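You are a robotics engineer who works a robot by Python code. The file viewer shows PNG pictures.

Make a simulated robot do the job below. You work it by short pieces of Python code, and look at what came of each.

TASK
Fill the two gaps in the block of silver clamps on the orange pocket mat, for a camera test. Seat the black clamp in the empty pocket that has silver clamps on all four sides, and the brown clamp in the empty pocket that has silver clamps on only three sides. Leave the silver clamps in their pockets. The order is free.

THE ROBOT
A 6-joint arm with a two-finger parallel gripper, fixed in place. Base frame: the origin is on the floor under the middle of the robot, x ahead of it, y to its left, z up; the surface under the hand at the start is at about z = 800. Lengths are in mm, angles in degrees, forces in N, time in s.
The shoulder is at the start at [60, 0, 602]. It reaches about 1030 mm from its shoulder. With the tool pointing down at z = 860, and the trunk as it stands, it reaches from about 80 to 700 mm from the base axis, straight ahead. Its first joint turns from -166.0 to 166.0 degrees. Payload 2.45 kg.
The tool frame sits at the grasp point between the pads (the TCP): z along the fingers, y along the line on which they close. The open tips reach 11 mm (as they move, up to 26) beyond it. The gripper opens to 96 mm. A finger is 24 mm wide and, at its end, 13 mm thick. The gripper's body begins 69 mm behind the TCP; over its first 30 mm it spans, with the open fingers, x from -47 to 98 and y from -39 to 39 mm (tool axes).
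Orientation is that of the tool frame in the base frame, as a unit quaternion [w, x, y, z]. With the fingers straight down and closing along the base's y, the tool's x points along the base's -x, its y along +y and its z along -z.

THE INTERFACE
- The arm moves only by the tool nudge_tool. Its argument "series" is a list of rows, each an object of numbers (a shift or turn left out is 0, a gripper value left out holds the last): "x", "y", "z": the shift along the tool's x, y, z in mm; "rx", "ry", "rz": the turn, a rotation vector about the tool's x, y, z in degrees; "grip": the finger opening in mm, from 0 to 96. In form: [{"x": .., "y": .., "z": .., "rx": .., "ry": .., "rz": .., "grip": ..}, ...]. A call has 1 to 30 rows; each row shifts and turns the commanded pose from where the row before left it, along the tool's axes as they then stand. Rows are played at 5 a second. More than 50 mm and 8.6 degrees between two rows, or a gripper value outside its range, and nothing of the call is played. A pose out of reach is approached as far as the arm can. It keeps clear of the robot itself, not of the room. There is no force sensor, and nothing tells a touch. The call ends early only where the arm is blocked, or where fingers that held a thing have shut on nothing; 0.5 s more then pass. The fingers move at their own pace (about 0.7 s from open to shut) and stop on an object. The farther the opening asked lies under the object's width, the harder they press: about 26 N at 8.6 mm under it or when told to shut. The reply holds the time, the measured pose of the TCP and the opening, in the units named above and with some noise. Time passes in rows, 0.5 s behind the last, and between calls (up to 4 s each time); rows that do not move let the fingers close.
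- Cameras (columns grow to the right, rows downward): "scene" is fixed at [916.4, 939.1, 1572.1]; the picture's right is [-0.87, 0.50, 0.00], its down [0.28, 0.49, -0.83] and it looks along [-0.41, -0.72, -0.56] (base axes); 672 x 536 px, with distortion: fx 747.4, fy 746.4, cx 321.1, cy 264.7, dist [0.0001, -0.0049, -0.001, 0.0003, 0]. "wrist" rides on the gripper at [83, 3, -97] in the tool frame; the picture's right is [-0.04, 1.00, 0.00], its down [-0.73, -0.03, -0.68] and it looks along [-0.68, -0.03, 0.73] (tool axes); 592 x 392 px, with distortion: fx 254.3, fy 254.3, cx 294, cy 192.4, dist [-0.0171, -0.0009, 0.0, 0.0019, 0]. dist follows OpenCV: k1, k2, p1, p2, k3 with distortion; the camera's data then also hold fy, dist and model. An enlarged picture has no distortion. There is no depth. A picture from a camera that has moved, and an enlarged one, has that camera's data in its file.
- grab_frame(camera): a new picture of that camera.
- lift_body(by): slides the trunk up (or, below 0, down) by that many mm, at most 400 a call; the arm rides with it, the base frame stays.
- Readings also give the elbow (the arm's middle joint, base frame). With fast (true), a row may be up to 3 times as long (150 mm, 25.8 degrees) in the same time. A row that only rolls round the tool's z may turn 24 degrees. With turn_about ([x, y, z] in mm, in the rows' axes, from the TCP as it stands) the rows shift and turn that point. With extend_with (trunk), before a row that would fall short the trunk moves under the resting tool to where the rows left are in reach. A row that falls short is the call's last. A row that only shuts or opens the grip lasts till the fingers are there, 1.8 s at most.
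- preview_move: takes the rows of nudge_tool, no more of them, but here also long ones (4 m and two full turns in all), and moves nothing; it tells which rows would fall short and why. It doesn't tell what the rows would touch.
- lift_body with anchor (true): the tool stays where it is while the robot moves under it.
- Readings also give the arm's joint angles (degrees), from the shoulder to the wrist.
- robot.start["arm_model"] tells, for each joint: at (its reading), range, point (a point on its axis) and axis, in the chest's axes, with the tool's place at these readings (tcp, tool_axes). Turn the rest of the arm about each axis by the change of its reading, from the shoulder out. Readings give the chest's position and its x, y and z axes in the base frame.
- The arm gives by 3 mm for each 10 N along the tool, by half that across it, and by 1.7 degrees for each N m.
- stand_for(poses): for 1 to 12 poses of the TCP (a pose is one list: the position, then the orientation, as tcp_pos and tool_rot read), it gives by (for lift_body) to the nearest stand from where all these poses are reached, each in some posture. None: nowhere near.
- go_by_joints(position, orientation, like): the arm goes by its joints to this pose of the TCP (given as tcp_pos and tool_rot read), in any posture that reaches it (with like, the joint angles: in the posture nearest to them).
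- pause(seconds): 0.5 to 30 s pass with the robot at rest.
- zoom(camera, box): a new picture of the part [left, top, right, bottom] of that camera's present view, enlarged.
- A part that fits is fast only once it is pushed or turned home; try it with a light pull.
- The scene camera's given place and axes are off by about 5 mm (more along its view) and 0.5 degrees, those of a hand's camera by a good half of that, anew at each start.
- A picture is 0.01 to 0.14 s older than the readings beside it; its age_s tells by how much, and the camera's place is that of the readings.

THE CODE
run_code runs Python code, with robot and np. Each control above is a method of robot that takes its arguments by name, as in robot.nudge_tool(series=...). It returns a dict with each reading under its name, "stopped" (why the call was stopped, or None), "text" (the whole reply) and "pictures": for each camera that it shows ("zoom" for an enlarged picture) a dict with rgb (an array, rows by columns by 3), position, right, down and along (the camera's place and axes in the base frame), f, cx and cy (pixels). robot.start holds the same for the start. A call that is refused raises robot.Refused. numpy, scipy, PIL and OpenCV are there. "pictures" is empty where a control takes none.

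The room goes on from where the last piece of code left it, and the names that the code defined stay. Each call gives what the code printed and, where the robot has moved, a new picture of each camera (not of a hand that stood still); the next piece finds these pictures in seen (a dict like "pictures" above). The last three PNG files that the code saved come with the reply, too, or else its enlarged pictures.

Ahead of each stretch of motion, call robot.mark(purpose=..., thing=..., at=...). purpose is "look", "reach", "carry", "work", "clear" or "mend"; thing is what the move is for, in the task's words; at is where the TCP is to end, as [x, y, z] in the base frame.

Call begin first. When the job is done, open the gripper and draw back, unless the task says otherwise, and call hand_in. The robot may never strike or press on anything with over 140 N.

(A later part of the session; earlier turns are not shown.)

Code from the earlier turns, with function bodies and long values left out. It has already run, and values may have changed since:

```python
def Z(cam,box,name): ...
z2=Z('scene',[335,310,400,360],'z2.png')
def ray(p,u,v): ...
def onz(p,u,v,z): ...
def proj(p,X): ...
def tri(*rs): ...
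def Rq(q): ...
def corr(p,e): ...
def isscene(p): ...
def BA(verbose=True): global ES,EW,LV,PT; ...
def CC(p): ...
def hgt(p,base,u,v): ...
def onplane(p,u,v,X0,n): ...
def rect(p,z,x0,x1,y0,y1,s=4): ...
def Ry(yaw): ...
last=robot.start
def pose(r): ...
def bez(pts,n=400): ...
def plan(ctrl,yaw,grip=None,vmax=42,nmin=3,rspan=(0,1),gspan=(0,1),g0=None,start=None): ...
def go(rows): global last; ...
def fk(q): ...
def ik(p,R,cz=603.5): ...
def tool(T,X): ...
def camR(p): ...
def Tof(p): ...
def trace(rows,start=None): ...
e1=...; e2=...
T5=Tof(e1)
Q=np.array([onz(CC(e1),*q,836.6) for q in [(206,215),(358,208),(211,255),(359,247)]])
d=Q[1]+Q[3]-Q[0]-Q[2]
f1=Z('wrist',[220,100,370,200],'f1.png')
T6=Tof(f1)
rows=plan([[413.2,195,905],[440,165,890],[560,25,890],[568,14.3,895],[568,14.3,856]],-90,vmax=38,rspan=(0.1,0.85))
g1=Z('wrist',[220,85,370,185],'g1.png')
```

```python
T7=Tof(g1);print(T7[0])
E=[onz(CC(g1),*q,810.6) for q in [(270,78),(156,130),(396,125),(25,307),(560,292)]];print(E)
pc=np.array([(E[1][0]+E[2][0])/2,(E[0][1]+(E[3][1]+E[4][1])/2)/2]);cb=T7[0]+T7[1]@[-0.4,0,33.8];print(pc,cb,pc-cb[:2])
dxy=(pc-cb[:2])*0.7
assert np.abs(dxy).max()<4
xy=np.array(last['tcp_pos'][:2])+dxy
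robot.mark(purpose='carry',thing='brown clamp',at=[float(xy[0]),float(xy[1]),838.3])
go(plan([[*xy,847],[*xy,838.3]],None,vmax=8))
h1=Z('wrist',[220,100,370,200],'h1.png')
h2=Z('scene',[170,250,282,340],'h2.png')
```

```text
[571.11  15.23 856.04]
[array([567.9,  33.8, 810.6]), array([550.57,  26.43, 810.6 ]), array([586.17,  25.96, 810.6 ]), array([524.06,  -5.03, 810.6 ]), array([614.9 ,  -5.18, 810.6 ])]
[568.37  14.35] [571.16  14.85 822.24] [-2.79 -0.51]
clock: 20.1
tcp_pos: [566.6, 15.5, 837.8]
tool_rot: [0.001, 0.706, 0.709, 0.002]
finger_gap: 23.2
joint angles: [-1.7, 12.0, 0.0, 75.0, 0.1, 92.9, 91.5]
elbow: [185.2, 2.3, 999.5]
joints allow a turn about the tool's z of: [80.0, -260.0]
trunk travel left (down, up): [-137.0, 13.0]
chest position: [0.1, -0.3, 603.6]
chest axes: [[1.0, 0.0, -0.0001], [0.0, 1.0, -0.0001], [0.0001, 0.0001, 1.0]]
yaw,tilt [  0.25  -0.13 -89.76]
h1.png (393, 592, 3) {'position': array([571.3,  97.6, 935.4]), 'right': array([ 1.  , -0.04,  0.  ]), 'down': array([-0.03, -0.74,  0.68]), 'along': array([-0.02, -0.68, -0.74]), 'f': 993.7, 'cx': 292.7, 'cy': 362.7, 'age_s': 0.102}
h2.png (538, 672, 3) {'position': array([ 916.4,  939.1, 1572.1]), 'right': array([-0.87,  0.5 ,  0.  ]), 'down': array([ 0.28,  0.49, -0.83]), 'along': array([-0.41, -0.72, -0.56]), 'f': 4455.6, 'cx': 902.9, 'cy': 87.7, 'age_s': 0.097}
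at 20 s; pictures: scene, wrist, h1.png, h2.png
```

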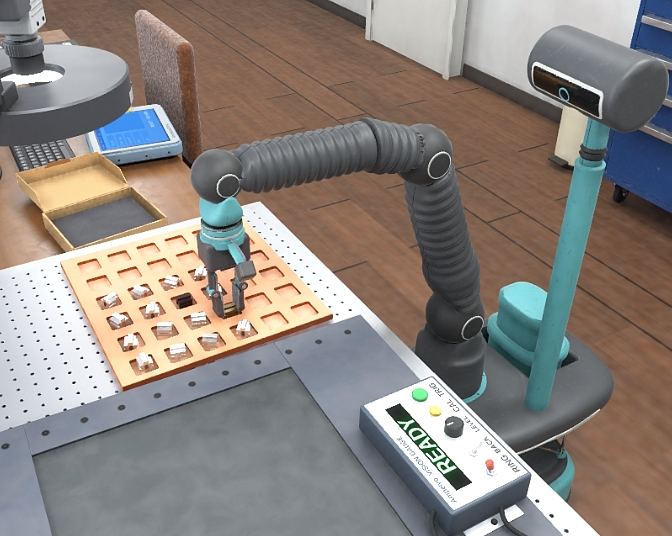

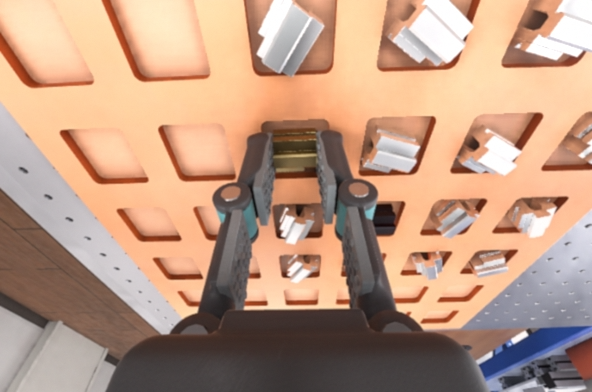

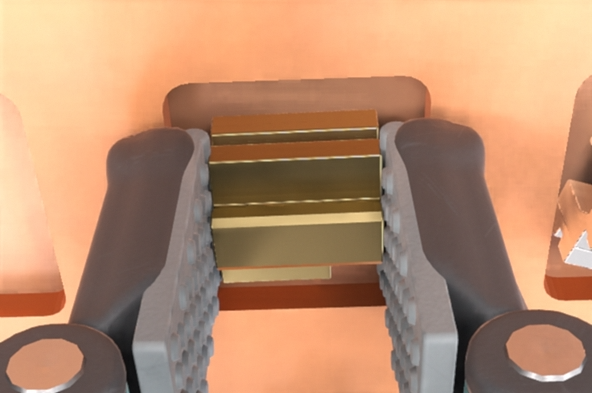

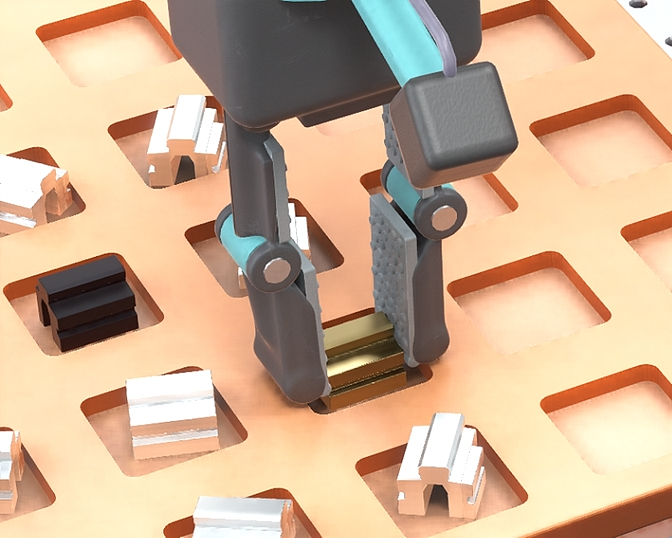

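```python
p=np.array(last['tcp_pos'])
rows=[{'grip':36.0}]+plan([p+[0,0,60],p+[0,0,90],[530,15,955]],None,vmax=34)
pv=robot.preview_move(series=rows);print(pv['text'])
if 'fall short:' not in pv['text']:
    robot.mark(purpose='clear',thing='brown clamp',at=[530,15,955])
    go(rows)
    k1=Z('scene',[50,190,350,400],'k1.png')
    k2=Z('scene',[150,260,270,356],'k2.png')
    k3=Z('wrist',[270,20,510,179],'k3.png')
```

```text
every row is in reach
clock: 22.3
tcp_pos: [532.0, 14.9, 954.6]
tool_rot: [0.002, 0.706, 0.708, 0.003]
finger_gap: 36.5
joint angles: [-1.7, 12.4, 0.0, 56.3, 0.1, 111.1, 91.6]
elbow: [187.5, 6.1, 1000.1]
joints allow a turn about the tool's z of: [80.0, -260.0]
trunk travel left (down, up): [-137.0, 13.0]
chest position: [-0.0, -0.3, 603.5]
chest axes: [[1.0, 0.0, -0.0001], [0.0, 1.0, -0.0001], [0.0001, 0.0001, 1.0]]
yaw,tilt [  0.38  -0.25 -89.84]
k1.png (538, 672, 3) {'position': array([ 916.4,  939.1, 1572.1]), 'right': array([-0.87,  0.5 ,  0.  ]), 'down': array([ 0.28,  0.49, -0.83]), 'along': array([-0.41, -0.72, -0.56]), 'f': 1673.2, 'cx': 607.3, 'cy': 200.5, 'age_s': 0.12}
k2.png (538, 672, 3) {'position': array([ 916.4,  939.1, 1572.1]), 'right': array([-0.87,  0.5 ,  0.  ]), 'down': array([ 0.28,  0.49, -0.83]), 'along': array([-0.41, -0.72, -0.56]), 'f': 4175.0, 'cx': 956.8, 'cy': 26.2, 'age_s': 0.12}
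k3.png (393, 592, 3) {'position': array([ 534.4,   96.9, 1052.6]), 'right': array([ 1.  , -0.04,  0.  ]), 'down': array([-0.03, -0.74,  0.68]), 'along': array([-0.02, -0.68, -0.74]), 'f': 615.1, 'cx': 60.0, 'cy': 424.8, 'age_s': 0.126}
at 22 s; pictures: scene, wrist, k1.png, k2.png, k3.png
```

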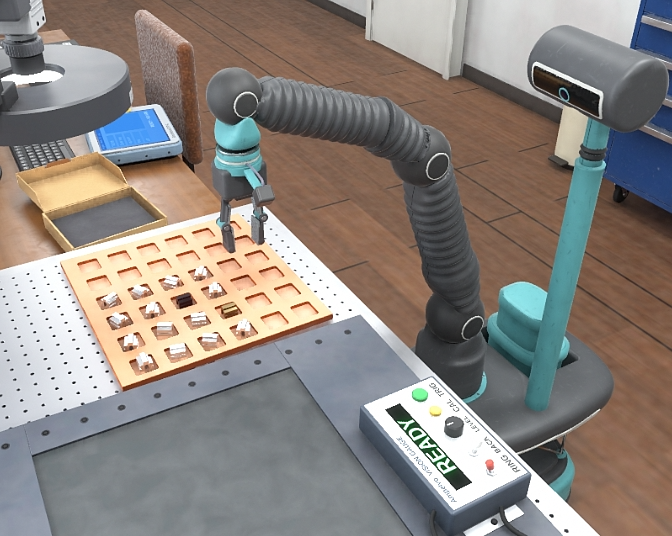

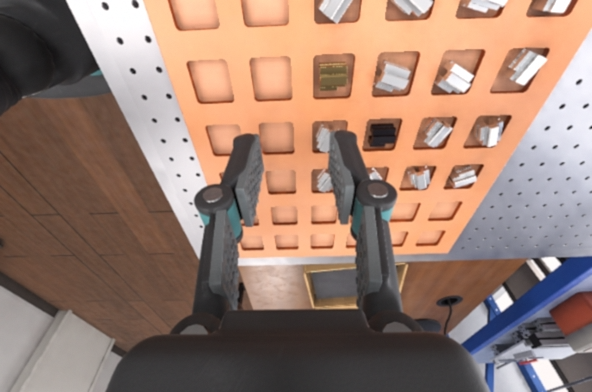

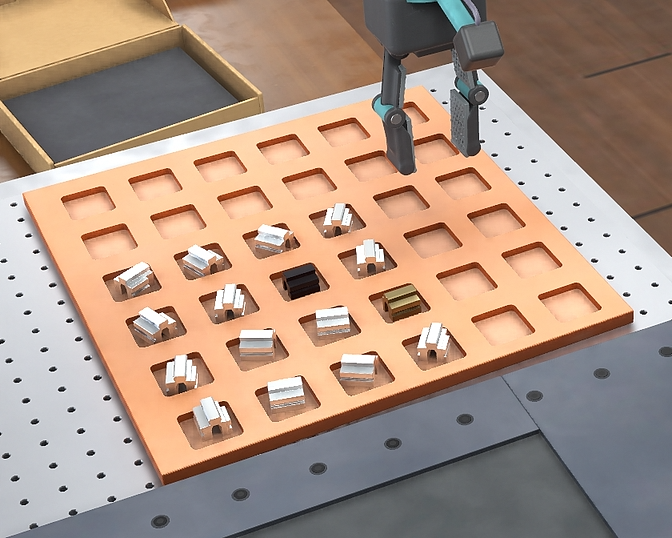

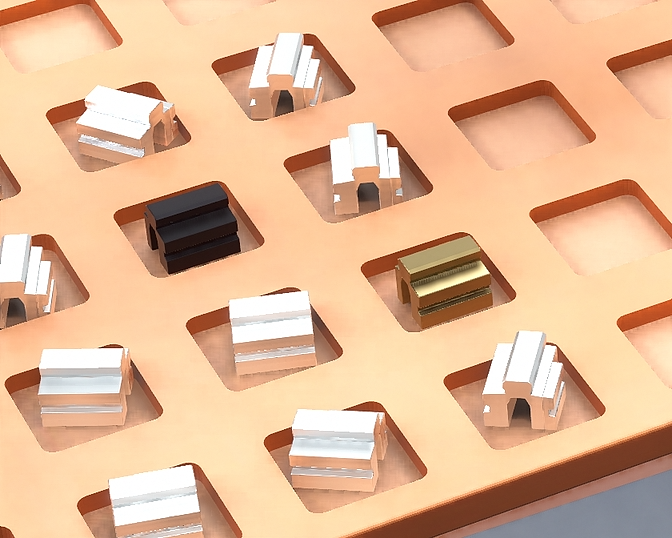

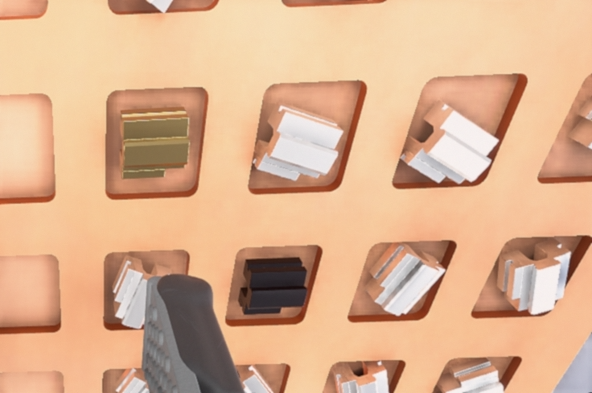

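Request:
hand_in()

```text
Handed in.
```

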